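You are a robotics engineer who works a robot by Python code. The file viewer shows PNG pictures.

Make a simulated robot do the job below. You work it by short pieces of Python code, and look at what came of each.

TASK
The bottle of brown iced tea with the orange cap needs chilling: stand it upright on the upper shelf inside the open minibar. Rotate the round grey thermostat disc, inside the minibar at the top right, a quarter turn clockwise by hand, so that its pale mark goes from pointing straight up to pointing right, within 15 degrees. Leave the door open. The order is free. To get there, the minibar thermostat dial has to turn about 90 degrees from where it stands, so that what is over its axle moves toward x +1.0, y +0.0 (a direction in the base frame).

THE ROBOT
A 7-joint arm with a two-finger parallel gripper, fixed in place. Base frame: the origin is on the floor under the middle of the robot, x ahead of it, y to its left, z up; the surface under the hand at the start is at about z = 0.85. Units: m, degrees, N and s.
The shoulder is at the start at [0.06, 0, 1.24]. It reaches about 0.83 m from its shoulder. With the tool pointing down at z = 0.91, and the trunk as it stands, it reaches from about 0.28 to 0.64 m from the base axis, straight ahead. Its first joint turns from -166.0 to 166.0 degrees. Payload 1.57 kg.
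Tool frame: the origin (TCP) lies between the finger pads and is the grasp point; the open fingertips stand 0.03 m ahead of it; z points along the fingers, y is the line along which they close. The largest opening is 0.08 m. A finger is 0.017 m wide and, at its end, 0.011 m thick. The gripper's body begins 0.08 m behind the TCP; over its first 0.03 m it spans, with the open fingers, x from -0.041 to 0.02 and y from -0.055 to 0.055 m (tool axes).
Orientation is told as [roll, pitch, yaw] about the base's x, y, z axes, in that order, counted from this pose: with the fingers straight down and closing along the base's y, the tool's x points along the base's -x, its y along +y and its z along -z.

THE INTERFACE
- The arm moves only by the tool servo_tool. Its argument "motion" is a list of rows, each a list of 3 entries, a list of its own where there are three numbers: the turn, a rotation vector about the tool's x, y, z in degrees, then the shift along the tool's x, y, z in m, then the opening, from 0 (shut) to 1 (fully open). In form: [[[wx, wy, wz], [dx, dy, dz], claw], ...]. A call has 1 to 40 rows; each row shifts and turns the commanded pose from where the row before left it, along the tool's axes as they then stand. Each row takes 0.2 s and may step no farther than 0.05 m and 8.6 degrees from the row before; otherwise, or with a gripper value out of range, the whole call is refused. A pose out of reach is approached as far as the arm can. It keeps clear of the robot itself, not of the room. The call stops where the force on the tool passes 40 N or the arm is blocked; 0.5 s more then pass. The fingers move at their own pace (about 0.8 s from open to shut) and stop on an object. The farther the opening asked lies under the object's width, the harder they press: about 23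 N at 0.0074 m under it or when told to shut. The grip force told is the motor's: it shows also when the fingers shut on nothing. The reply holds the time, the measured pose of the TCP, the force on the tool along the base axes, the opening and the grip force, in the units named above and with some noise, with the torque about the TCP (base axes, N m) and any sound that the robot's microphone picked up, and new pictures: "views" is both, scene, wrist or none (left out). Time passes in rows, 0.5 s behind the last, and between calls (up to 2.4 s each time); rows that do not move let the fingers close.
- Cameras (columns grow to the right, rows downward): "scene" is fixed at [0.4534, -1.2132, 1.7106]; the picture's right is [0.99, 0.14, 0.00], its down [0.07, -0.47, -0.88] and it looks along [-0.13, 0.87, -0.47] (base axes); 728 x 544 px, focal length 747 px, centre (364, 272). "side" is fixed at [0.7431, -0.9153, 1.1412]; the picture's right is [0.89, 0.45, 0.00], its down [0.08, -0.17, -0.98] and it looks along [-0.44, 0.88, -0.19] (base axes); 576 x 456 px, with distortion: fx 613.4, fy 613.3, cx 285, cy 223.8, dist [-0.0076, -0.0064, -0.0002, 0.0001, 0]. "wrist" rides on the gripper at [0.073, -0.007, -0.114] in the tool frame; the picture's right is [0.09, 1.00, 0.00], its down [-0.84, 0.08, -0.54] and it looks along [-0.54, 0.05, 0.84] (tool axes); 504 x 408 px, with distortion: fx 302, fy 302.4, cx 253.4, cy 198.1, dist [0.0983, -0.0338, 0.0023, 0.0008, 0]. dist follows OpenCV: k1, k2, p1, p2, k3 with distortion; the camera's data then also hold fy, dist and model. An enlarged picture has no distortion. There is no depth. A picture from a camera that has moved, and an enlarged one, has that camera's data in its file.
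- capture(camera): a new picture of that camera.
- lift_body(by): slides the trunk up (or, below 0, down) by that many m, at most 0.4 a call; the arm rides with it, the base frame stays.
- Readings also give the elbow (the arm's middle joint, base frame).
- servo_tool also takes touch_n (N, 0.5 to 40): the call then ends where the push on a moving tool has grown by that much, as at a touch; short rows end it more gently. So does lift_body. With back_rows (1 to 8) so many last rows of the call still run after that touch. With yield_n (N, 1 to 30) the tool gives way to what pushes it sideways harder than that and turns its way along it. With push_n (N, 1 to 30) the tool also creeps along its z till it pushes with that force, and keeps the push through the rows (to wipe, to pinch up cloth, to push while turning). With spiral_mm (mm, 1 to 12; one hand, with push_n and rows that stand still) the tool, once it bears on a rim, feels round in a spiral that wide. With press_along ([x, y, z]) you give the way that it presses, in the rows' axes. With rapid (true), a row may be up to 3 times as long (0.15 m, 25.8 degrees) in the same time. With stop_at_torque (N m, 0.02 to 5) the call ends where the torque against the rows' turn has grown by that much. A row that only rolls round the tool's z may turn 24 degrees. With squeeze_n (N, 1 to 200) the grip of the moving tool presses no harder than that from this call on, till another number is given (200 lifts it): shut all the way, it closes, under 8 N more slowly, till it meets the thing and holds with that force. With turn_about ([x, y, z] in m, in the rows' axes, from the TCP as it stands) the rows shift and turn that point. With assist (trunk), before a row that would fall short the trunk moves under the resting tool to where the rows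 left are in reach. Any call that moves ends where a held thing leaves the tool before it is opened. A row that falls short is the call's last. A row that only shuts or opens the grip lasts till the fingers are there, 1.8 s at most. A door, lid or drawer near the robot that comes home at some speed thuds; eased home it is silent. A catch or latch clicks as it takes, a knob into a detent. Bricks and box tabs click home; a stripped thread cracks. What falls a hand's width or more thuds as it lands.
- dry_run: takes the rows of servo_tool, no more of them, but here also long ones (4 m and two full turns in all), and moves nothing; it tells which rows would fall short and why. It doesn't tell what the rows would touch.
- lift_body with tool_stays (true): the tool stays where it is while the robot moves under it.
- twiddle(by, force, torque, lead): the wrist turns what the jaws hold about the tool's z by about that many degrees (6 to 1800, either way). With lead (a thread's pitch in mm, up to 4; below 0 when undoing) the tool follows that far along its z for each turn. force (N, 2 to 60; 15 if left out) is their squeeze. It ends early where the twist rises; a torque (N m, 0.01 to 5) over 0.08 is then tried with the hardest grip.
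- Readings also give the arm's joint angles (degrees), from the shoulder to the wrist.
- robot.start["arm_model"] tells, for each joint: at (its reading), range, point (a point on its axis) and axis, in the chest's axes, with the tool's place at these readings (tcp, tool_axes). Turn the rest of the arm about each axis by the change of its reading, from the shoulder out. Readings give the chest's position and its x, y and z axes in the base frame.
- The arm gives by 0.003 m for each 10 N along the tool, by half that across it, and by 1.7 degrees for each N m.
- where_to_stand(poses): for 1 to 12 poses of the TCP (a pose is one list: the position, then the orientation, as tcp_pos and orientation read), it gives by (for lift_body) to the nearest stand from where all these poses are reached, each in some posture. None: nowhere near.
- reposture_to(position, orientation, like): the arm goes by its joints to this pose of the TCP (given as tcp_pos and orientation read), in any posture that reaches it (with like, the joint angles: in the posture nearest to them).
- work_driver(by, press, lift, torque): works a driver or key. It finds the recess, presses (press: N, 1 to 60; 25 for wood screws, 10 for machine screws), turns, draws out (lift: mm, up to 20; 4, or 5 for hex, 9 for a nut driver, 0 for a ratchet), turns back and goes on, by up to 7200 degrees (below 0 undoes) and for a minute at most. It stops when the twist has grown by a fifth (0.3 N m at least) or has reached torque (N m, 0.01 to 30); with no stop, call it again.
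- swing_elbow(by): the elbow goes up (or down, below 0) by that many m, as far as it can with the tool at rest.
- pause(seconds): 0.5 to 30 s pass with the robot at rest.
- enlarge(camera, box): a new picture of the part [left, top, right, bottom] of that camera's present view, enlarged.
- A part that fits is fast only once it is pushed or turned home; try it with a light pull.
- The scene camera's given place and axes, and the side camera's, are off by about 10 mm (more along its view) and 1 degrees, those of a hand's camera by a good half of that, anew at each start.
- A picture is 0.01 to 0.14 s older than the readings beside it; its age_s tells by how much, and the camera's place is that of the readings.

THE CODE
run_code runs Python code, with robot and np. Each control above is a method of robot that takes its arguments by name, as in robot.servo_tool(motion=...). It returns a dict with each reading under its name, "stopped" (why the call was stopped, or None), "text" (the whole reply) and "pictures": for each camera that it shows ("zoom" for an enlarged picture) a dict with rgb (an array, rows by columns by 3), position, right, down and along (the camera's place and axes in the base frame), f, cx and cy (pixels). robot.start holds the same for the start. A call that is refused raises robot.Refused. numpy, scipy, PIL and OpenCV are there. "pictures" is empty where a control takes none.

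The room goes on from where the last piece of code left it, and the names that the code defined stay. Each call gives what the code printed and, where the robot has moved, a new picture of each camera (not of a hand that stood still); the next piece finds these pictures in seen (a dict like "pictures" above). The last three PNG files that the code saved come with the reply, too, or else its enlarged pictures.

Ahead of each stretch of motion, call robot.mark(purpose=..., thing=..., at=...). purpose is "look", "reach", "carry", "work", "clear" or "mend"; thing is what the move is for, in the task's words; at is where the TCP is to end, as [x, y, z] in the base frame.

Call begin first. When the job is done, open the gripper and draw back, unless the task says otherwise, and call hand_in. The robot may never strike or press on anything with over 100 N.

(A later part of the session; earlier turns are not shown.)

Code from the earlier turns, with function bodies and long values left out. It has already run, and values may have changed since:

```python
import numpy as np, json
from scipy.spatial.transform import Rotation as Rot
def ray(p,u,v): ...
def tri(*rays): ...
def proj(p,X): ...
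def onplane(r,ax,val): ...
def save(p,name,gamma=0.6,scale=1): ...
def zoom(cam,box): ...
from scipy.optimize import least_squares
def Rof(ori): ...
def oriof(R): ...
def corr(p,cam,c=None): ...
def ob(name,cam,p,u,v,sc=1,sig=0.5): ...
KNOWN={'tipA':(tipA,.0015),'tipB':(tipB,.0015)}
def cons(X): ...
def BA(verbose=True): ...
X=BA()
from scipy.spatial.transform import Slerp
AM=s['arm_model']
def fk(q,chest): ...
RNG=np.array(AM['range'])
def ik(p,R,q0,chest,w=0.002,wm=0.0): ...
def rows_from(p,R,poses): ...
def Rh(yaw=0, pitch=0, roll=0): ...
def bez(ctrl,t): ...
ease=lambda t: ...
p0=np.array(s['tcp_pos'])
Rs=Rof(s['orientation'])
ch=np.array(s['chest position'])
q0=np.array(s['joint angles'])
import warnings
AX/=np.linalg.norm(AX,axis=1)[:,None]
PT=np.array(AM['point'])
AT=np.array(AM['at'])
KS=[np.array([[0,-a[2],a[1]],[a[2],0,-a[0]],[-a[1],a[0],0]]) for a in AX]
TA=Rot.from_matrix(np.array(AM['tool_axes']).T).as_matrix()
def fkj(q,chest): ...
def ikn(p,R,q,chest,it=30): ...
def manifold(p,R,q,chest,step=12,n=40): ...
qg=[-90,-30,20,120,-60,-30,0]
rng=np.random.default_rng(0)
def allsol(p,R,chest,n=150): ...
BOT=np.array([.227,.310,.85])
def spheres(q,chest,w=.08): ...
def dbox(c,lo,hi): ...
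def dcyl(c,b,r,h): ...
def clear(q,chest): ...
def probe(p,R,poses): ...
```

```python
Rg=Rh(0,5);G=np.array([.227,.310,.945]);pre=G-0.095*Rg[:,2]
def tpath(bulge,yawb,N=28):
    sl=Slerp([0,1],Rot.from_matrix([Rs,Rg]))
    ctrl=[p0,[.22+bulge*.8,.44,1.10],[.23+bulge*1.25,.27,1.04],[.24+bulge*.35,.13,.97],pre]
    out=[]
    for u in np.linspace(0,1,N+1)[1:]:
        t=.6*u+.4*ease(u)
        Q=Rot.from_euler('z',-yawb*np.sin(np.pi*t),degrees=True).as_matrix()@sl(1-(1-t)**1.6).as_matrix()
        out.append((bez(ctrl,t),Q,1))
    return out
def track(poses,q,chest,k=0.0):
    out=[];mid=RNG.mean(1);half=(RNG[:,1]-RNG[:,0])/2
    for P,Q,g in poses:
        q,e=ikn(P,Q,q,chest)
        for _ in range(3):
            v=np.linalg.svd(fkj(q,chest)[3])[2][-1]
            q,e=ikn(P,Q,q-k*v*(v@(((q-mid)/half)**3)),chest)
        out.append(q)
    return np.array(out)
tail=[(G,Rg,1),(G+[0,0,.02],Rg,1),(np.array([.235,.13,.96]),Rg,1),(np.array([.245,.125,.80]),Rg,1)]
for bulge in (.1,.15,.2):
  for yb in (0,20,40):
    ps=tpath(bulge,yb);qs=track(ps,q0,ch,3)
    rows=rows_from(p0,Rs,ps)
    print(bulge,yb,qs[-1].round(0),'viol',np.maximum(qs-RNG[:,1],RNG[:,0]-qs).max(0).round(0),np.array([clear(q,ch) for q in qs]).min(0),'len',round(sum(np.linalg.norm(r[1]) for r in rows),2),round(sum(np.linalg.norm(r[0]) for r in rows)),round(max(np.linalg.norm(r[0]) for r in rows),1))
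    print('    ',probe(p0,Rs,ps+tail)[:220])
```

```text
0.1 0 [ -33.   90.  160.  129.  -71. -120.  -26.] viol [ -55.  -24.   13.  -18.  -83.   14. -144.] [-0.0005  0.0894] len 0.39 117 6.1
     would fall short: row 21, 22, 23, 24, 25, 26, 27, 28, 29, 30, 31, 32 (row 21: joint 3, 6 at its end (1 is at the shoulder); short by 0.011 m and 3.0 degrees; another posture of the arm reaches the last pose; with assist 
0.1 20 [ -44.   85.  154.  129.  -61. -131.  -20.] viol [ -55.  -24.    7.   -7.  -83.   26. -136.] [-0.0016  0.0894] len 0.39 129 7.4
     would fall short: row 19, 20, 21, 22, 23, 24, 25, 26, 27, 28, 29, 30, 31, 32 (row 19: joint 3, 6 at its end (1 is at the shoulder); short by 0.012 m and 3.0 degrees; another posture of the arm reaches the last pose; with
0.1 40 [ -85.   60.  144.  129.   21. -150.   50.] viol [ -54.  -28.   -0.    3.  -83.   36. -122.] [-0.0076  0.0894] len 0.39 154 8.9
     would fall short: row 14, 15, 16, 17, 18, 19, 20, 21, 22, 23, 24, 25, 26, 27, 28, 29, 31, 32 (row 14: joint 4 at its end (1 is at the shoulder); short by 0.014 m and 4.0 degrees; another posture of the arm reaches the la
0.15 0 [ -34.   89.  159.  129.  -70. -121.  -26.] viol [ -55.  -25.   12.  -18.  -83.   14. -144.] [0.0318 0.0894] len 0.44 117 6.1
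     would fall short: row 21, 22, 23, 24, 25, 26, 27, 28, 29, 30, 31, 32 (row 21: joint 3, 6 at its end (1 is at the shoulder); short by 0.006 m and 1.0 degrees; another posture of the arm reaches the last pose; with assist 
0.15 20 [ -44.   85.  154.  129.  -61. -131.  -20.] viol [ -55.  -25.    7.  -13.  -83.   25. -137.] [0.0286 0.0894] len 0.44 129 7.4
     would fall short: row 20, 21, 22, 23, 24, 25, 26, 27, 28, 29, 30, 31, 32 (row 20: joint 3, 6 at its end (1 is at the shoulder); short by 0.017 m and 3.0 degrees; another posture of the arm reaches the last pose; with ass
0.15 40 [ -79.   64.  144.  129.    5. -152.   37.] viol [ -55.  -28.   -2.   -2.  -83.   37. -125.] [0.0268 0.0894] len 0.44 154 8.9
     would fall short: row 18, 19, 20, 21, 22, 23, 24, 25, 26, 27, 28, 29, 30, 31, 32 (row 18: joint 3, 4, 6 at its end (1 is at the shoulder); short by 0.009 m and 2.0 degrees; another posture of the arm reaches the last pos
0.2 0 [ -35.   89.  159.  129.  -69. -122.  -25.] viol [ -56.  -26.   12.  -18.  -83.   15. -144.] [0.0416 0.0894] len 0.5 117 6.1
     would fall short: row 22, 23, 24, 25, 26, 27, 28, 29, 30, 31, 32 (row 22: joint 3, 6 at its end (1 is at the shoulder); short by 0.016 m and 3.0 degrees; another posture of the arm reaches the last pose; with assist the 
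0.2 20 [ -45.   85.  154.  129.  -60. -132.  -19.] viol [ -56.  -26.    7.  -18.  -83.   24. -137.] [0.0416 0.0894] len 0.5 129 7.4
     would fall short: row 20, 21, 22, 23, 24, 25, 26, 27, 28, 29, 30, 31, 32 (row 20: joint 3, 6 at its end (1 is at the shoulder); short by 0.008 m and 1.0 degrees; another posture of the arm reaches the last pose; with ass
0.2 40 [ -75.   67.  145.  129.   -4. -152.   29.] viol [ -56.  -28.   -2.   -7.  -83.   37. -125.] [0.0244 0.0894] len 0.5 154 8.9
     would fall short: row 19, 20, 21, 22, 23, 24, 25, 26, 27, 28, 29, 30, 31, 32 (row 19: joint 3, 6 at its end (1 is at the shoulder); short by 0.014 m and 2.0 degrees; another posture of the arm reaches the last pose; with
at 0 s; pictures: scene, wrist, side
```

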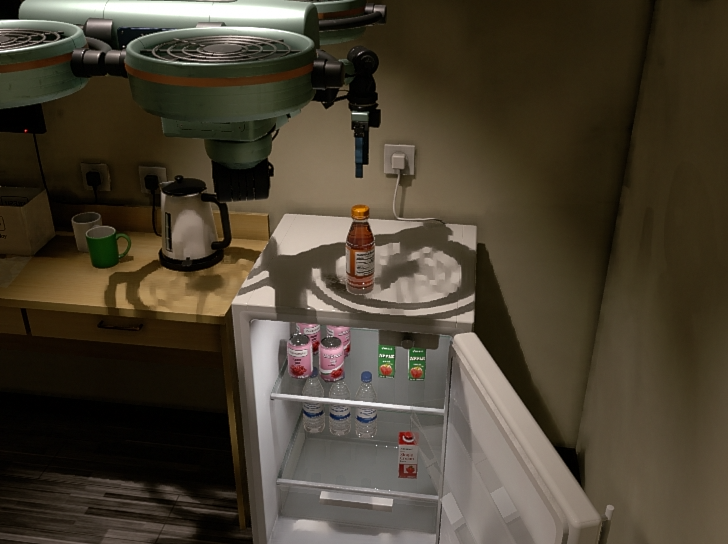

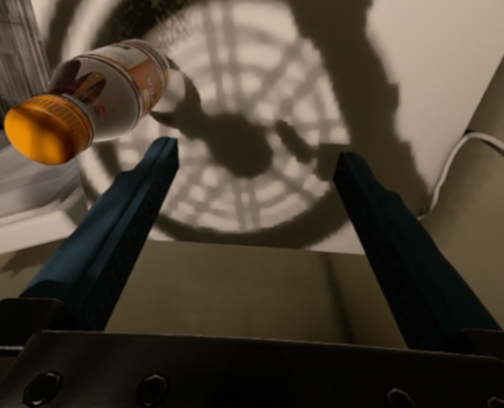

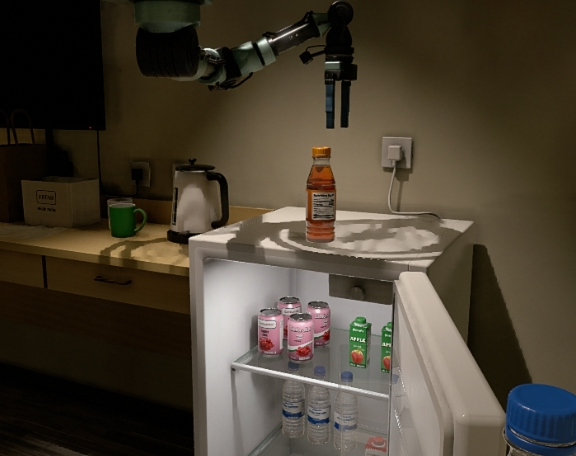

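```python
from math import comb
import time
def optpath(wn=1.0,wp=4.,wr=.6,N=16,deg=5):
    ts=np.linspace(0,1,N+1);B=np.array([[comb(deg,k)*t**k*(1-t)**(deg-k) for k in range(deg+1)] for t in ts])
    qe=ikn(pre,Rg,[-53,-41,29,130,-78,60,-85],ch)[0]
    x0=np.array([q0+(qe-q0)*k/deg for k in range(1,deg+1)]).ravel()
    def f(x):
        C=np.vstack([q0,x.reshape(-1,7)]);qs=B@C;F=[fkj(q,ch) for q in qs];r=[]
        for i in range(N):
            dq=np.radians(qs[i+1]-qs[i]);J=(F[i][3]+F[i+1][3])/2
            r+=list(wn*(dq-J.T@np.linalg.solve(J@J.T,J@dq)))+list(.25*dq)+list(wp*(F[i+1][0]-F[i][0]))+list(wr*(J[3:]@dq))
            c=clear(qs[i+1],ch);need=min(.06,.028+.012*(N-1-i))
            r+=[30*max(0,need-c[0]),30*max(0,.05-c[1])]
            if i>1:r+=list(.05*np.maximum(0,np.maximum(qs[i+1]-RNG[:,1],RNG[:,0]-qs[i+1])+8))
        r+=list(100*(F[-1][0]-pre))+list(30*Rot.from_matrix(F[-1][1]@Rg.T).as_rotvec())
        return np.array(r)
    so=least_squares(f,x0,max_nfev=30)
    return np.vstack([q0,so.x.reshape(-1,7)])
CAND={}
for wn in (1,3):
    t0=time.time();C=optpath(wn)
    ps=[(*fkj(bez(C,t),ch)[:2],1) for t in np.linspace(0,1,29)[1:]];ps[-1]=(pre,Rg,1)
    qs=track(ps,q0,ch,0);rows=rows_from(p0,Rs,ps);CAND[wn]=(C,ps)
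    print(wn,round(time.time()-t0),C[-1].round(0),qs[-1].round(0),np.array([clear(q,ch) for q in qs]).min(0),'len',round(sum(np.linalg.norm(r[1]) for r in rows),2),round(sum(np.linalg.norm(r[0]) for r in rows)),round(max(np.linalg.norm(r[0]) for r in rows),1))
    for i in range(1,28,3):print('  ',ps[i][0].round(2),ps[i][1][:,2].round(2),qs[i].round(0),fkj(qs[i],ch)[2][3].round(2))
    print('    ',probe(p0,Rs,ps+tail)[:220])
```

```text
1 6 [-78. -54.  36. 129. -59.  39. -97.] [-59. -44.  31. 129. -74.  55. -88.] [0.041  0.0823] len 0.55 250 14.0
   [0.24 0.43 1.13] [ 0.36 -0.04 -0.93] [-115.   75.   55.   93.  -87. -107.   12.] [-0.04  0.28  1.18]
   [0.3  0.4  1.12] [ 0.64  0.09 -0.76] [-118.   60.   54.  110.  -79.  -91.  -16.] [-0.05  0.25  1.11]
   [0.36 0.37 1.13] [ 0.83  0.25 -0.5 ] [-118.   44.   57.  125.  -62.  -77.  -43.] [-0.02  0.21  1.03]
   [0.4  0.34 1.14] [ 0.9   0.38 -0.2 ] [-116.   23.   60.  134.  -43.  -63.  -61.] [0.03 0.13 0.97]
   [0.41 0.32 1.13] [0.86 0.5  0.04] [-117.   -4.   62.  136.  -34.  -48.  -63.] [0.09 0.01 0.94]
   [0.41 0.29 1.11] [0.74 0.64 0.2 ] [-108.  -29.   53.  134.  -46.  -30.  -47.] [ 0.12 -0.11  0.97]
   [0.38 0.25 1.07] [0.54 0.8  0.26] [-70. -29.  35. 130. -72.  13. -39.] [ 0.03 -0.12  0.97]
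   [0.33 0.22 1.04] [0.28 0.94 0.17] [-60. -34.  38. 128. -65.  43. -59.] [ 0.   -0.14  0.98]
   [0.27 0.2  1.  ] [0.06 1.   0.  ] [-60. -41.  40. 129. -68.  56. -74.] [-0.01 -0.17  1.  ]
     every row is in reach
3 5 [-80. -55.  36. 129. -56.  37. -99.] [-76. -53.  35. 129. -61.  41. -96.] [0.0397 0.0841] len 0.53 255 12.0
   [0.24 0.42 1.13] [ 0.34  0.01 -0.94] [-115.   75.   56.   96.  -85. -106.   13.] [-0.04  0.28  1.18]
   [0.29 0.4  1.14] [ 0.64  0.16 -0.75] [-119.   62.   52.  112.  -78.  -91.  -16.] [-0.05  0.25  1.12]
   [0.34 0.38 1.15] [ 0.84  0.29 -0.46] [-120.   44.   53.  126.  -64.  -76.  -40.] [-0.03  0.21  1.04]
   [0.37 0.35 1.16] [ 0.91  0.4  -0.1 ] [-119.   21.   56.  134.  -49.  -60.  -52.] [0.02 0.12 0.96]
   [0.38 0.33 1.16] [0.81 0.56 0.17] [-118.   -8.   60.  138.  -38.  -43.  -52.] [ 0.09 -0.01  0.94]
   [0.38 0.3  1.14] [0.61 0.75 0.26] [-111.  -33.   58.  137.  -37.  -22.  -46.] [ 0.14 -0.13  0.98]
   [0.36 0.26 1.09] [0.39 0.91 0.17] [-102.  -49.   56.  135.  -41.    2.  -46.] [ 0.13 -0.2   1.03]
   [0.32 0.22 1.04] [0.19 0.98 0.04] [-91. -55.  53. 132. -47.  25. -57.] [ 0.09 -0.23  1.05]
   [0.27 0.2  0.99] [ 0.05  1.   -0.05] [-81. -55.  45. 130. -54.  39. -79.] [ 0.05 -0.23  1.05]
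     every row is in reach
at 0 s; pictures: scene, wrist, side
```

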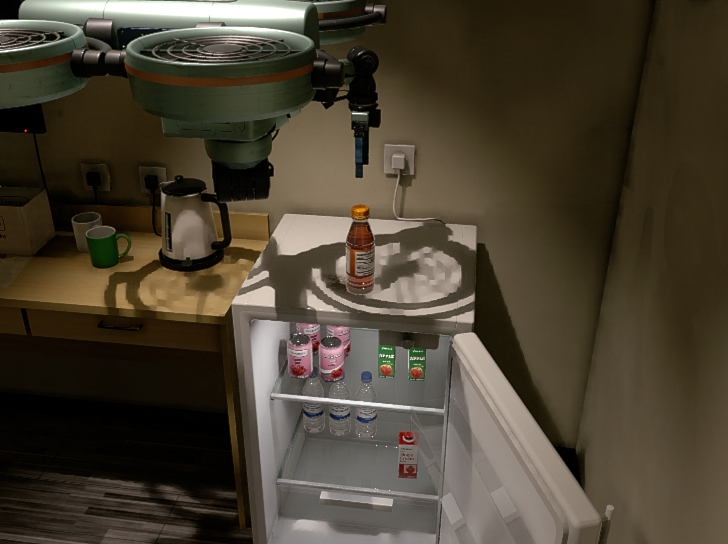

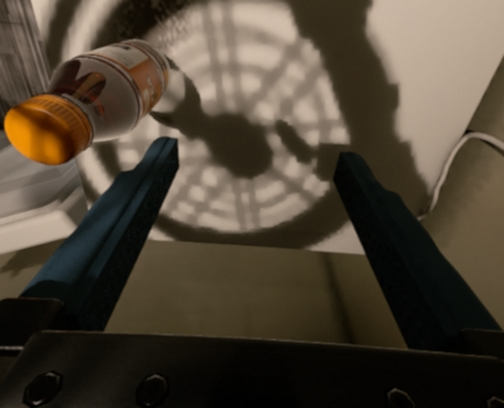

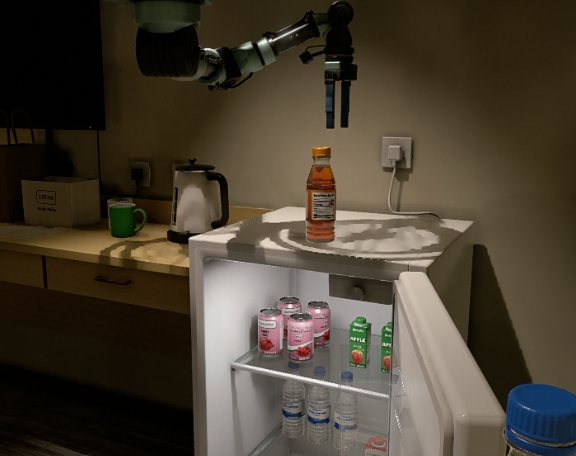

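```python
def resample(fn,dp=.03,da=7.8,soft=True,M=400):
    ts=np.linspace(0,1,M+1);F=[fn(t) for t in ts]
    c=np.array([0]+[max(np.linalg.norm(b[0]-a[0])/dp,np.degrees(Rot.from_matrix(a[1].T@b[1]).magnitude())/da,1e-9) for a,b in zip(F,F[1:])]).cumsum()
    if soft and c[-1]>2.5:
        w=np.array([.45,.8]+[1]*int(np.ceil(c[-1]-2.35))+[.75,.35])
    else: w=np.ones(int(np.ceil(c[-1])))
    return [fn(t) for t in np.interp(w.cumsum()/w.sum()*c[-1],c,ts)]
for wn in (1,3):
    C=CAND[wn][0]
    ps=resample(lambda t:(*fkj(bez(C,t),ch)[:2],1));ps[-1]=(pre,Rg,1)
    rows=rows_from(p0,Rs,ps);print(len(rows),max(np.linalg.norm(r[0]) for r in rows),max(np.linalg.norm(r[1]) for r in rows))
    print(probe(p0,Rs,ps+tail))
    print(robot.dry_run(motion=rows+[[[0,0,-120],[0,0,0],1]])['text'])
    print(probe(p0,Rs,ps+[(np.array([.30,.12,.78]),Rg,1),(np.array([.351,.19,.775]),Rh(0,0,-45),1),(np.array([.351,.19,.775]),Rh(0,0,45),1)]))
    CAND[wn]=(C,ps)
```

```text
35 7.63467214097369 0.029293047772081048
every row is in reach
would fall short: row 36 (row 36: joint 7 at its end (1 is at the shoulder); short by 0.0 m and 31.0 degrees; another posture of the arm reaches the last pose; with assist the robot looks for a place from which the rows are in reach)
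every row is in reach
35 7.678115430248367 0.027378238174192056
every row is in reach
would fall short: row 36 (row 36: joint 7 at its end (1 is at the shoulder); short by 0.0 m and 31.0 degrees; another posture of the arm reaches the last pose; with assist the robot looks for a place from which the rows are in reach)
every row is in reach
at 0 s; pictures: scene, wrist, side
```

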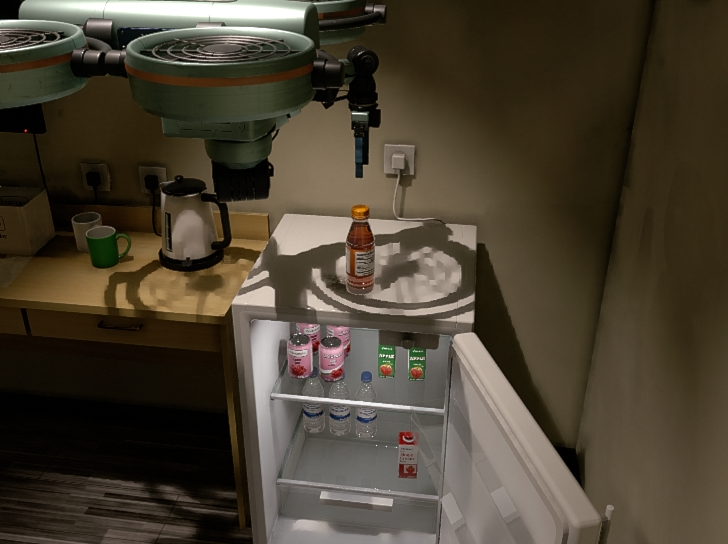

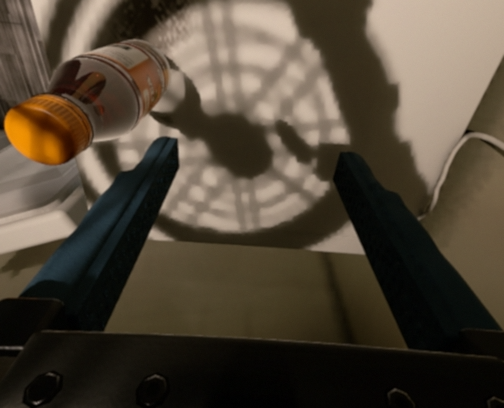

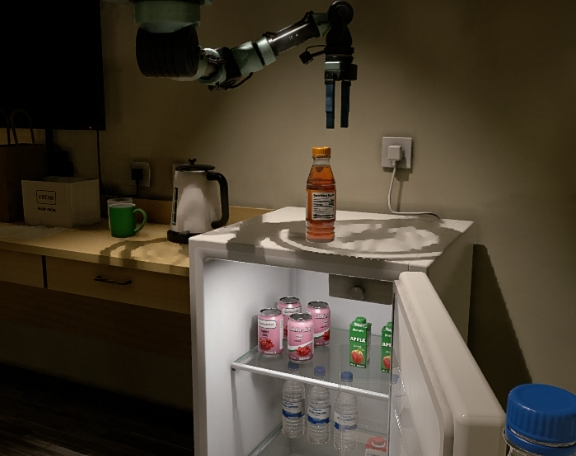

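```python
CMD=[p0.copy(),Rs.copy()]
LOG=[]
def go(poses,**kw):
    global last
    r=robot.servo_tool(motion=rows_from(CMD[0],CMD[1],poses),**kw);last=r;LOG.append(r)
    if r['stopped']: CMD[:]=[np.array(r['tcp_pos']),Rof(r['orientation'])]
    else: CMD[:]=[np.array(poses[-1][0]),poses[-1][1]]
    print(r['text']);print('err',np.array(r['tcp_pos'])-poses[-1][0],np.degrees(Rot.from_matrix(Rof(r['orientation'])@poses[-1][1].T).as_rotvec()))
    return r
robot.mark(purpose='reach',thing='bottle of brown iced tea',at=G.tolist())
r=go(CAND[1][1])
```

```text
clock: 7.7
tcp_pos: [0.2247, 0.217, 0.9531]
orientation: [3.0, 85.0, -87.2]
force: [0.3, 0.3, 0.3]
ft_torque: [-0.04, 0.01, 0.0]
grip_width: 0.0801
grip_force: 0.0
joint angles: [-59.5, -45.0, 30.9, 128.8, -73.6, 53.8, -88.8]
elbow: [-0.0275, -0.1726, 1.0077]
joints allow a turn about the tool's z of: [300.0, -80.0]
trunk travel left (down, up): [-0.615, 0.375]
chest position: [0.0005, 0.0006, 1.2394]
chest axes: [[1.0, 0.0, 0.0], [0.0, 1.0, 0.0], [0.0, 0.0, 1.0]]
err [-0.0023  0.0016 -0.0002] [ 0.0064 -0.2614 -0.1886]
at 8 s; pictures: scene, wrist, side
```

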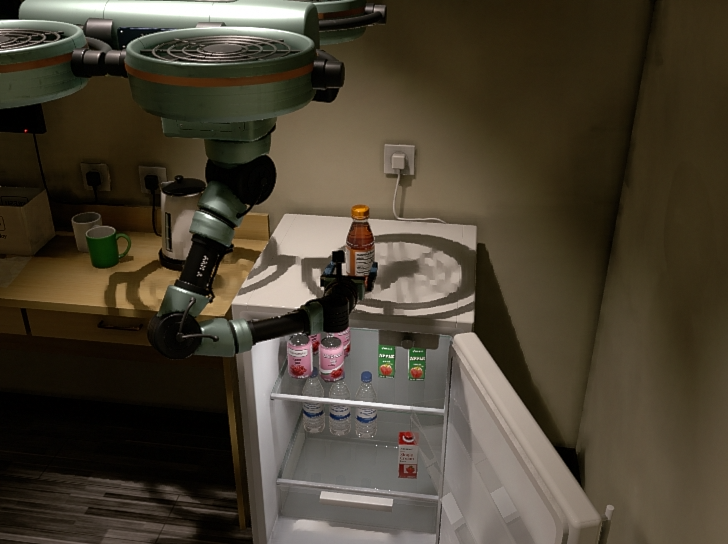

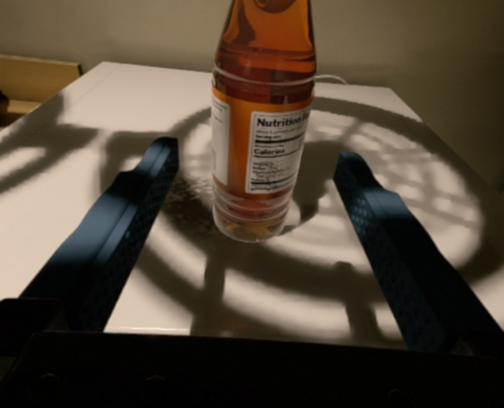

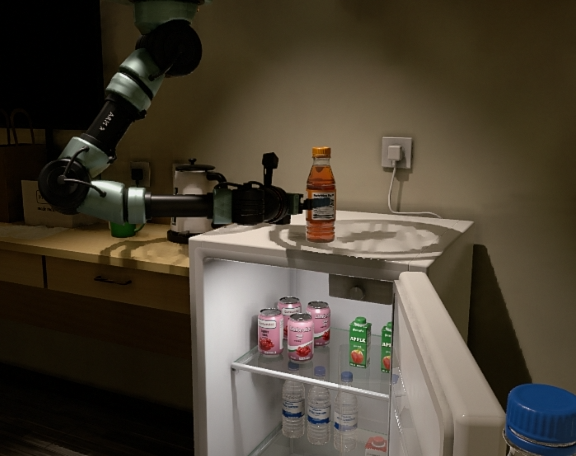

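```python
W1=seen['wrist'];save(W1,'a.png',0.6,2.5)
print({a:b for a,b in W1.items() if a!='rgb'})
rr=robot.capture(camera='wrist');print(rr['text'])
Zp_si=zoom('side',[235,135,371,243]); save(Zp_si,'b.png',0.45,1.8)
Zp_sc=zoom('scene',[290,205,424,305]); save(Zp_sc,'c.png',0.45,1.5)
P=np.array(r['tcp_pos']);Q=Rof(r['orientation'])
tips=[P+Q@[sx*.0085,sy*.04,.03] for sy in(-1,1) for sx in (1,-1)]
print(2.5*proj(corr(W1,'wrist'),tips+[X['N'],X['BL'],X['BR'],X['bot']]))
```

```text
{'position': array([0.2174, 0.1101, 1.037 ]), 'right': array([0.9954, 0.0048, 0.0953]), 'down': array([ 0.0782, -0.612 , -0.7869]), 'along': array([ 0.0546,  0.7908, -0.6096]), 'f': 302.0, 'cx': 253.4, 'cy': 198.1, 'fy': 302.4, 'dist': array([ 0.0983, -0.0338,  0.0023,  0.0008,  0.    ]), 'model': 'radial', 'age_s': 0.115}
taken
[[441.3052 354.0728]
 [445.2346 428.6218]
 [830.351  387.5472]
 [811.9767 458.4344]
 [634.8634 332.7039]
 [253.3571 161.0402]
 [965.0882 234.5166]
 [614.587  552.0697]]
at 8 s; pictures: a.png, b.png, c.png
```

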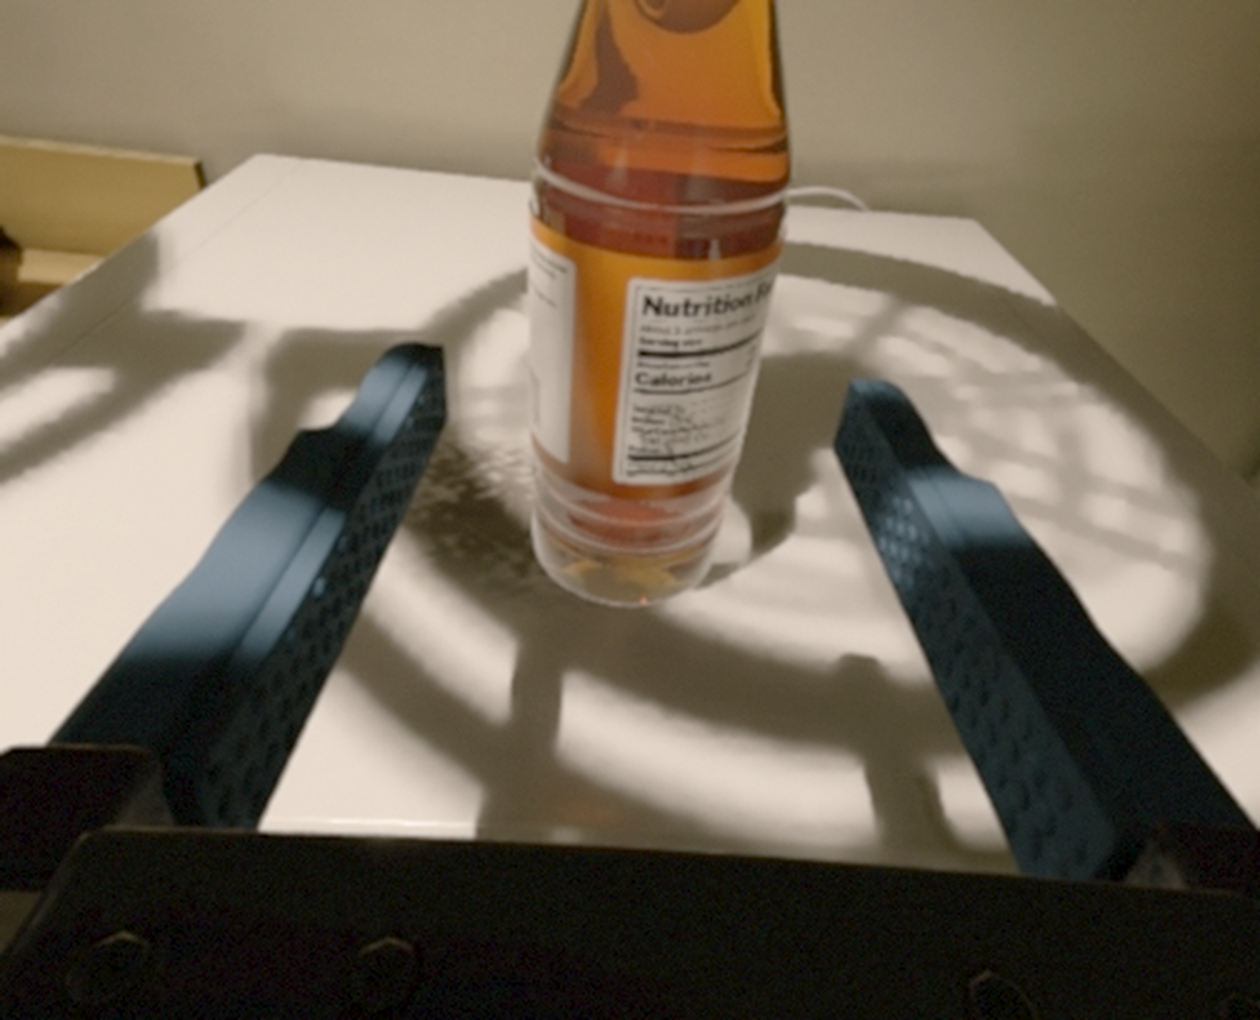

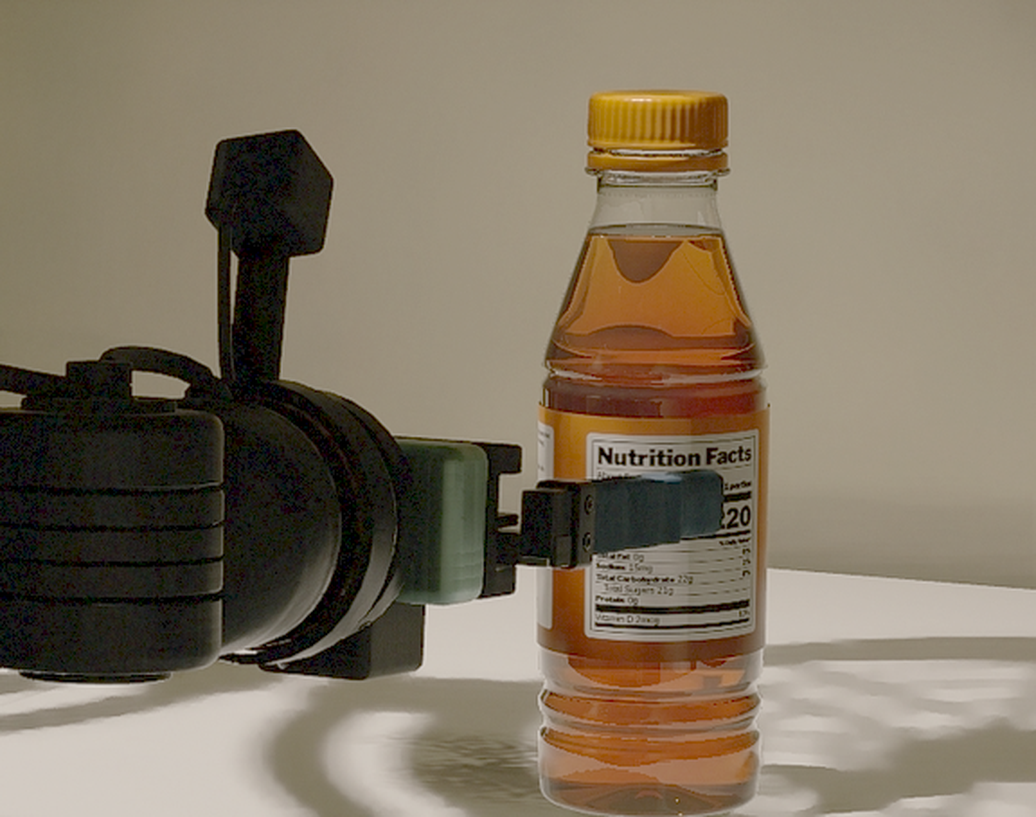

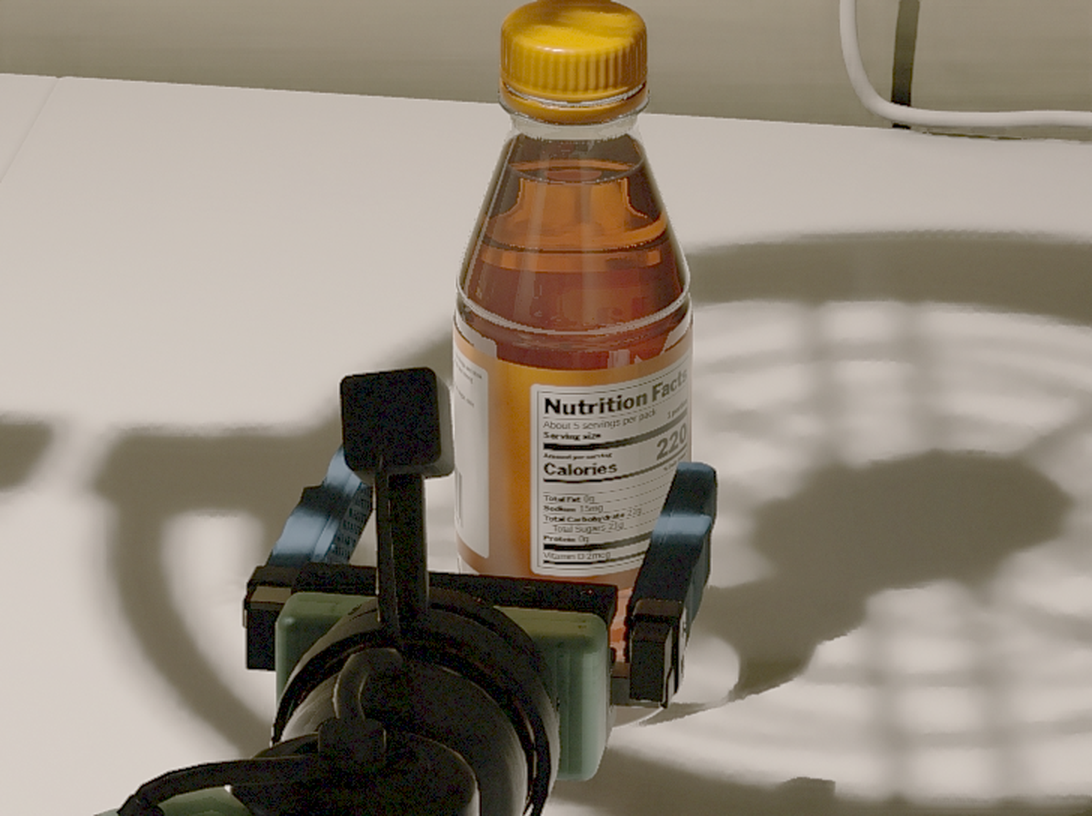

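```python
ob('N','wrist',W1,642,314,2.5,1);ob('BL','wrist',W1,256,154,2.5,1);ob('BR','wrist',W1,974,219,2.5,1)
for nm,t,uv in zip(('t1','t2','t3','t4'),tips,((442,346),(446,418),(852,380),(835,445))):
    KNOWN[nm]=(t,.0012);ob(nm,'wrist',W1,*uv,2.5,1)
ob('t3','scene',Zp_sc,678,462,1.5,.3)
KNOWN['t5']=(P+Q@[0,.05,.03],.0012);ob('t5','side',Zp_si,724,503,1.8,.3)
X=BA()
# bottle centre from its outline in the wrist picture
w=corr(W1,'wrist')
for L,Rr in (((530,222),(783,245)),((531,430),(738,440))):
    a,b=ray(w,L[0]/2.5,L[1]/2.5)[1][:2],ray(w,Rr[0]/2.5,Rr[1]/2.5)[1][:2];a/=np.linalg.norm(a);b/=np.linalg.norm(b)
    m=(a+b)/np.linalg.norm(a+b);print(w['position'][:2]+m*.0333/np.sin(np.arccos(a@b)/2))
```

```text
scene [-0.0001 -0.0018  0.0114] [ 0.1245  0.1386 -0.2329]
side [-0.0007  0.0016 -0.0027] [ 0.145   0.5881 -0.054 ]
wrist [-0.0016  0.0034  0.0071] [-0.3862 -0.3884  0.3766]
BL [-0.0507  0.7179  0.8499] [0.0028 0.005  0.0018]
BR [0.4923 0.7182 0.85  ] [0.002  0.0049 0.0019]
FL [-0.0504  0.2027  0.8497] [0.0027 0.004  0.002 ]
FR [0.4929 0.2024 0.8493] [0.0021 0.0044 0.0024]
N [0.224  0.278  0.9545] [0.0007 0.0019 0.0009]
bot [0.227  0.3119 0.853 ] [0.0009 0.0016 0.0015]
can1 [0.0504 0.411  0.6291] [0.0026 0.0054 0.0033]
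can2 [0.1355 0.4113 0.6291] [0.0023 0.0054 0.0033]
cap [0.227  0.3118 1.0566] [0.0008 0.0015 0.0009]
doorend [ 0.6565 -0.3352  0.8395] [0.003  0.0079 0.0058]
gask [0.4478 0.1328 0.8339] [0.0014 0.0037 0.002 ]
j1l [0.2607 0.4262 0.5172] [0.0024 0.0067 0.0045]
j1r [0.3026 0.4292 0.5175] [0.0024 0.0078 0.0051]
j2l [0.3413 0.4275 0.5172] [0.0022 0.0068 0.0045]
mb [0.3498 0.2079 0.7792] [0.0012 0.003  0.0019]
mt [0.3497 0.208  0.7874] [0.0012 0.003  0.0018]
seam [0.4564 0.2007 0.8349] [0.0016 0.0046 0.0023]
shL [-0.0087  0.3166  0.5108] [0.0051 0.0099 0.0068]
t1 [0.1845 0.2475 0.9585] [0.0008 0.0011 0.0008]
t2 [0.1844 0.2465 0.9424] [0.0008 0.0011 0.0009]
t3 [0.2652 0.2471 0.9585] [0.0007 0.0011 0.0008]
t4 [0.2655 0.2463 0.9431] [0.0009 0.0011 0.0009]
t5 [0.275  0.2468 0.9509] [0.0009 0.0011 0.0008]
tipA [0.2118 0.3936 1.0948] [0.0008 0.0013 0.0009]
tipB [0.2118 0.484  1.0944] [0.0009 0.0014 0.001 ]
cost 8.097700209309698 []
[0.2273 0.3164]
[0.2271 0.3199]
at 8 s; pictures: none, as the robot has not moved
```

```python
def line(P1,R1,g0,g1=None,dp=.03,da=7.8,soft=True):
    Pa,Ra=CMD;sl=Slerp([0,1],Rot.from_matrix([Ra,R1]));g1=g0 if g1 is None else g1;P1=np.array(P1,float)
    return resample(lambda t:(Pa+(P1-Pa)*t,sl(min(t,1)).as_matrix(),g0+(g1-g0)*t),dp,da,soft)
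G=np.array([.2275,.312,.947])
robot.mark(purpose='reach',thing='bottle of brown iced tea',at=G.tolist())
r=go(line(G,Rg,1,dp=.02))
```

```text
clock: 9.3
tcp_pos: [0.2259, 0.3111, 0.9459]
orientation: [1.6, 85.1, -88.6]
force: [0.4, -0.1, -0.1]
ft_torque: [-0.02, 0.01, -0.01]
grip_width: 0.0801
grip_force: 0.0
joint angles: [-67.1, -32.4, 23.8, 124.5, -89.3, 43.1, -78.5]
elbow: [0.0178, -0.1327, 0.9704]
joints allow a turn about the tool's z of: [250.0, -90.0]
trunk travel left (down, up): [-0.615, 0.375]
chest position: [0.0005, 0.0007, 1.2394]
chest axes: [[1.0, 0.0, 0.0], [0.0, 1.0, -0.0001], [0.0, 0.0001, 1.0]]
err [-0.0016 -0.0009 -0.0011] [ 0.1017 -0.1368 -0.194 ]
at 9 s; pictures: scene, wrist, side
```

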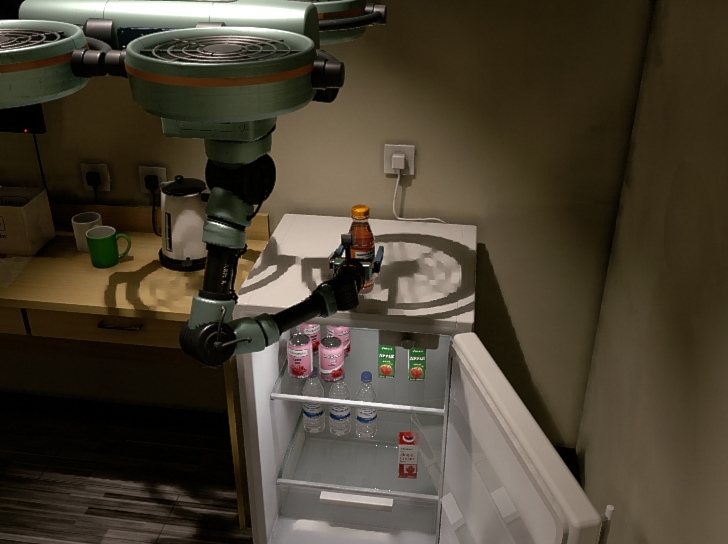

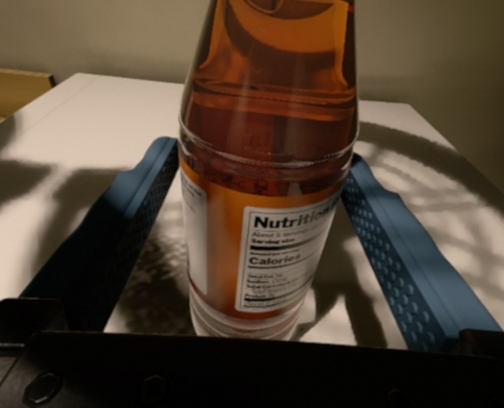

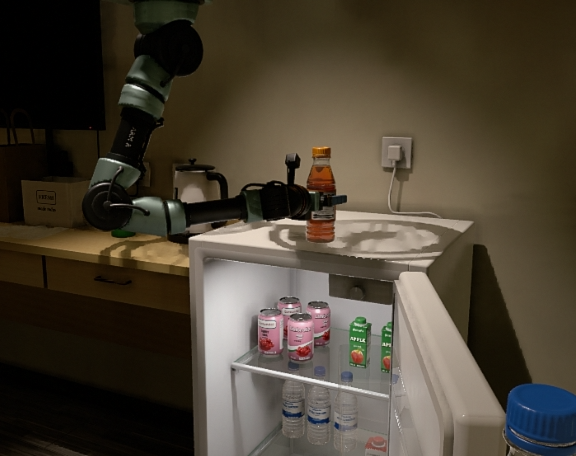

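```python
W2=seen['wrist']
F1=np.array([.238,.12,.83])
path=resample(lambda t:(bez([G,G+[0,0,.06],[.23,.19,.99],[.236,.09,1.0],[.238,.11,.93],F1],t),Rg,0),dp=.025)
print(len(path),[p[0].round(3).tolist() for p in path]);ok=probe(CMD[0],CMD[1],path);print(ok)
r=go([(G,Rg,0)])
ZG=r['tcp_pos'][2];W3=robot.capture(camera='wrist')['pictures']['wrist']
if ok.startswith('every') and .058<r['grip_width']<.07 and not r['stopped']:
    robot.mark(purpose='carry',thing='bottle of brown iced tea',at=[.238,.372,.612])
    r=go(path)
```

```text
16 [[0.228, 0.31, 0.957], [0.228, 0.299, 0.972], [0.228, 0.277, 0.982], [0.229, 0.254, 0.987], [0.23, 0.231, 0.988], [0.231, 0.207, 0.988], [0.232, 0.183, 0.984], [0.233, 0.161, 0.978], [0.235, 0.14, 0.966], [0.236, 0.124, 0.949], [0.237, 0.116, 0.927], [0.237, 0.114, 0.903], [0.238, 0.115, 0.88], [0.238, 0.117, 0.856], [0.238, 0.119, 0.838], [0.238, 0.12, 0.83]]
every row is in reach
clock: 10.3
tcp_pos: [0.2262, 0.3109, 0.9459]
orientation: [0.8, 85.1, -89.5]
force: [0.7, -0.1, 0.1]
mean force: [0.04, -0.14, 0.36]
ft_torque: [0.05, -0.01, 0.0]
grip_width: 0.0653
grip_force: 23.0
joint angles: [-67.0, -32.4, 23.8, 124.6, -89.4, 43.1, -78.4]
elbow: [0.0178, -0.1327, 0.9704]
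joints allow a turn about the tool's z of: [250.0, -90.0]
trunk travel left (down, up): [-0.615, 0.375]
chest position: [0.0005, 0.0006, 1.2394]
chest axes: [[1.0, 0.0, 0.0], [0.0, 1.0, 0.0], [0.0, 0.0, 1.0]]
err [-0.0013 -0.0011 -0.0011] [ 0.1003 -0.0686 -0.297 ]
clock: 14.0
tcp_pos: [0.2349, 0.1205, 0.8284]
orientation: [0.9, 85.0, -89.3]
force: [0.1, 0.6, -4.6]
ft_torque: [0.03, -0.04, 0.01]
grip_width: 0.0653
grip_force: 22.9
joint angles: [-56.2, -40.5, 37.7, 97.5, -62.7, 74.5, -113.8]
elbow: [-0.0251, -0.1571, 0.9952]
joints allow a turn about the tool's z of: [330.0, -60.0]
trunk travel left (down, up): [-0.615, 0.375]
chest position: [0.0012, 0.0003, 1.2393]
chest axes: [[1.0, 0.0, -0.0002], [0.0, 1.0, -0.0001], [0.0002, 0.0001, 1.0]]
err [-0.0031  0.0005 -0.0016] [ 0.0005 -0.0784 -0.1966]
at 14 s; pictures: scene, wrist, side
```

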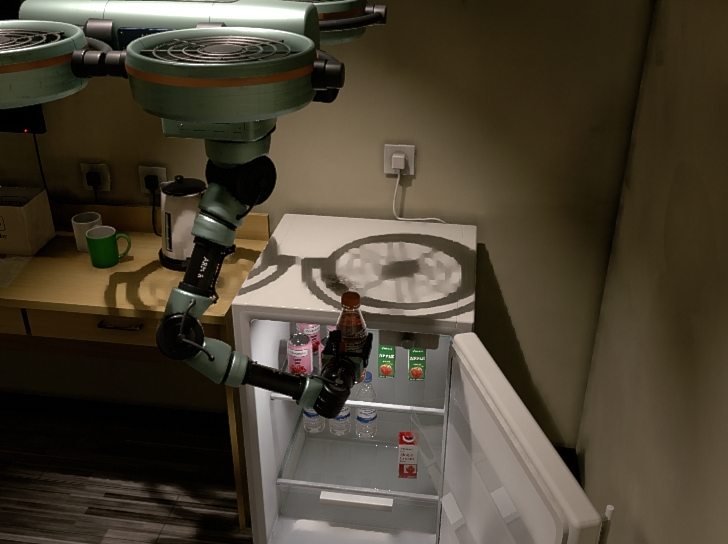

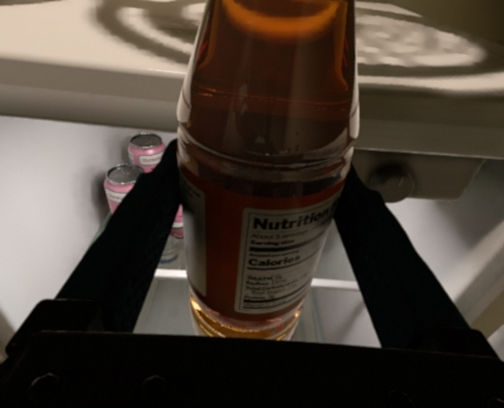

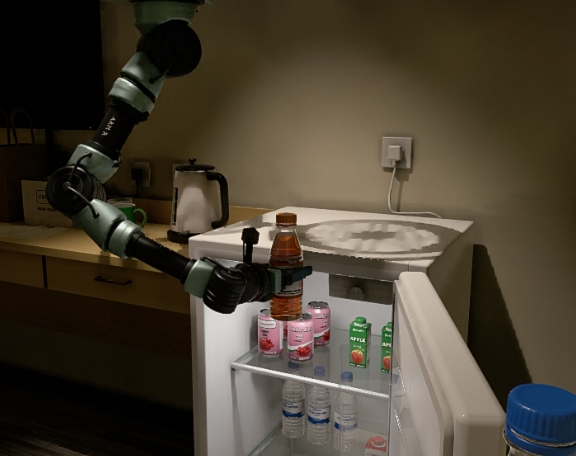

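```python
W4=seen['wrist'];save(W4,'a.png',0.5,2.5)
W4z=zoom('wrist',[340,130,490,250]);save(W4z,'b.png',0.5,2)
robot.mark(purpose='carry',thing='bottle of brown iced tea',at=[.238,.372,.612])
zc=last['chest position'][2]
r=robot.lift_body(by=-0.19);last=r;print(r['text'])
CMD[0]=CMD[0]+[0,0,-0.19]
```

```text
clock: 16.8
tcp_pos: [0.2361, 0.1208, 0.638]
orientation: [0.7, 85.1, -89.5]
force: [-1.0, -0.4, -4.9]
ft_torque: [0.01, 0.01, 0.0]
grip_width: 0.0653
grip_force: 22.8
joint angles: [-56.9, -40.6, 37.8, 97.3, -62.2, 74.1, -114.1]
elbow: [-0.0202, -0.1606, 0.806]
trunk travel left (down, up): [-0.425, 0.565]
chest position: [-0.0001, -0.0001, 1.0512]
chest axes: [[1.0, 0.0, -0.0002], [0.0, 1.0, -0.0001], [0.0002, 0.0001, 1.0]]
at 17 s; pictures: scene, wrist, side, a.png, b.png
```

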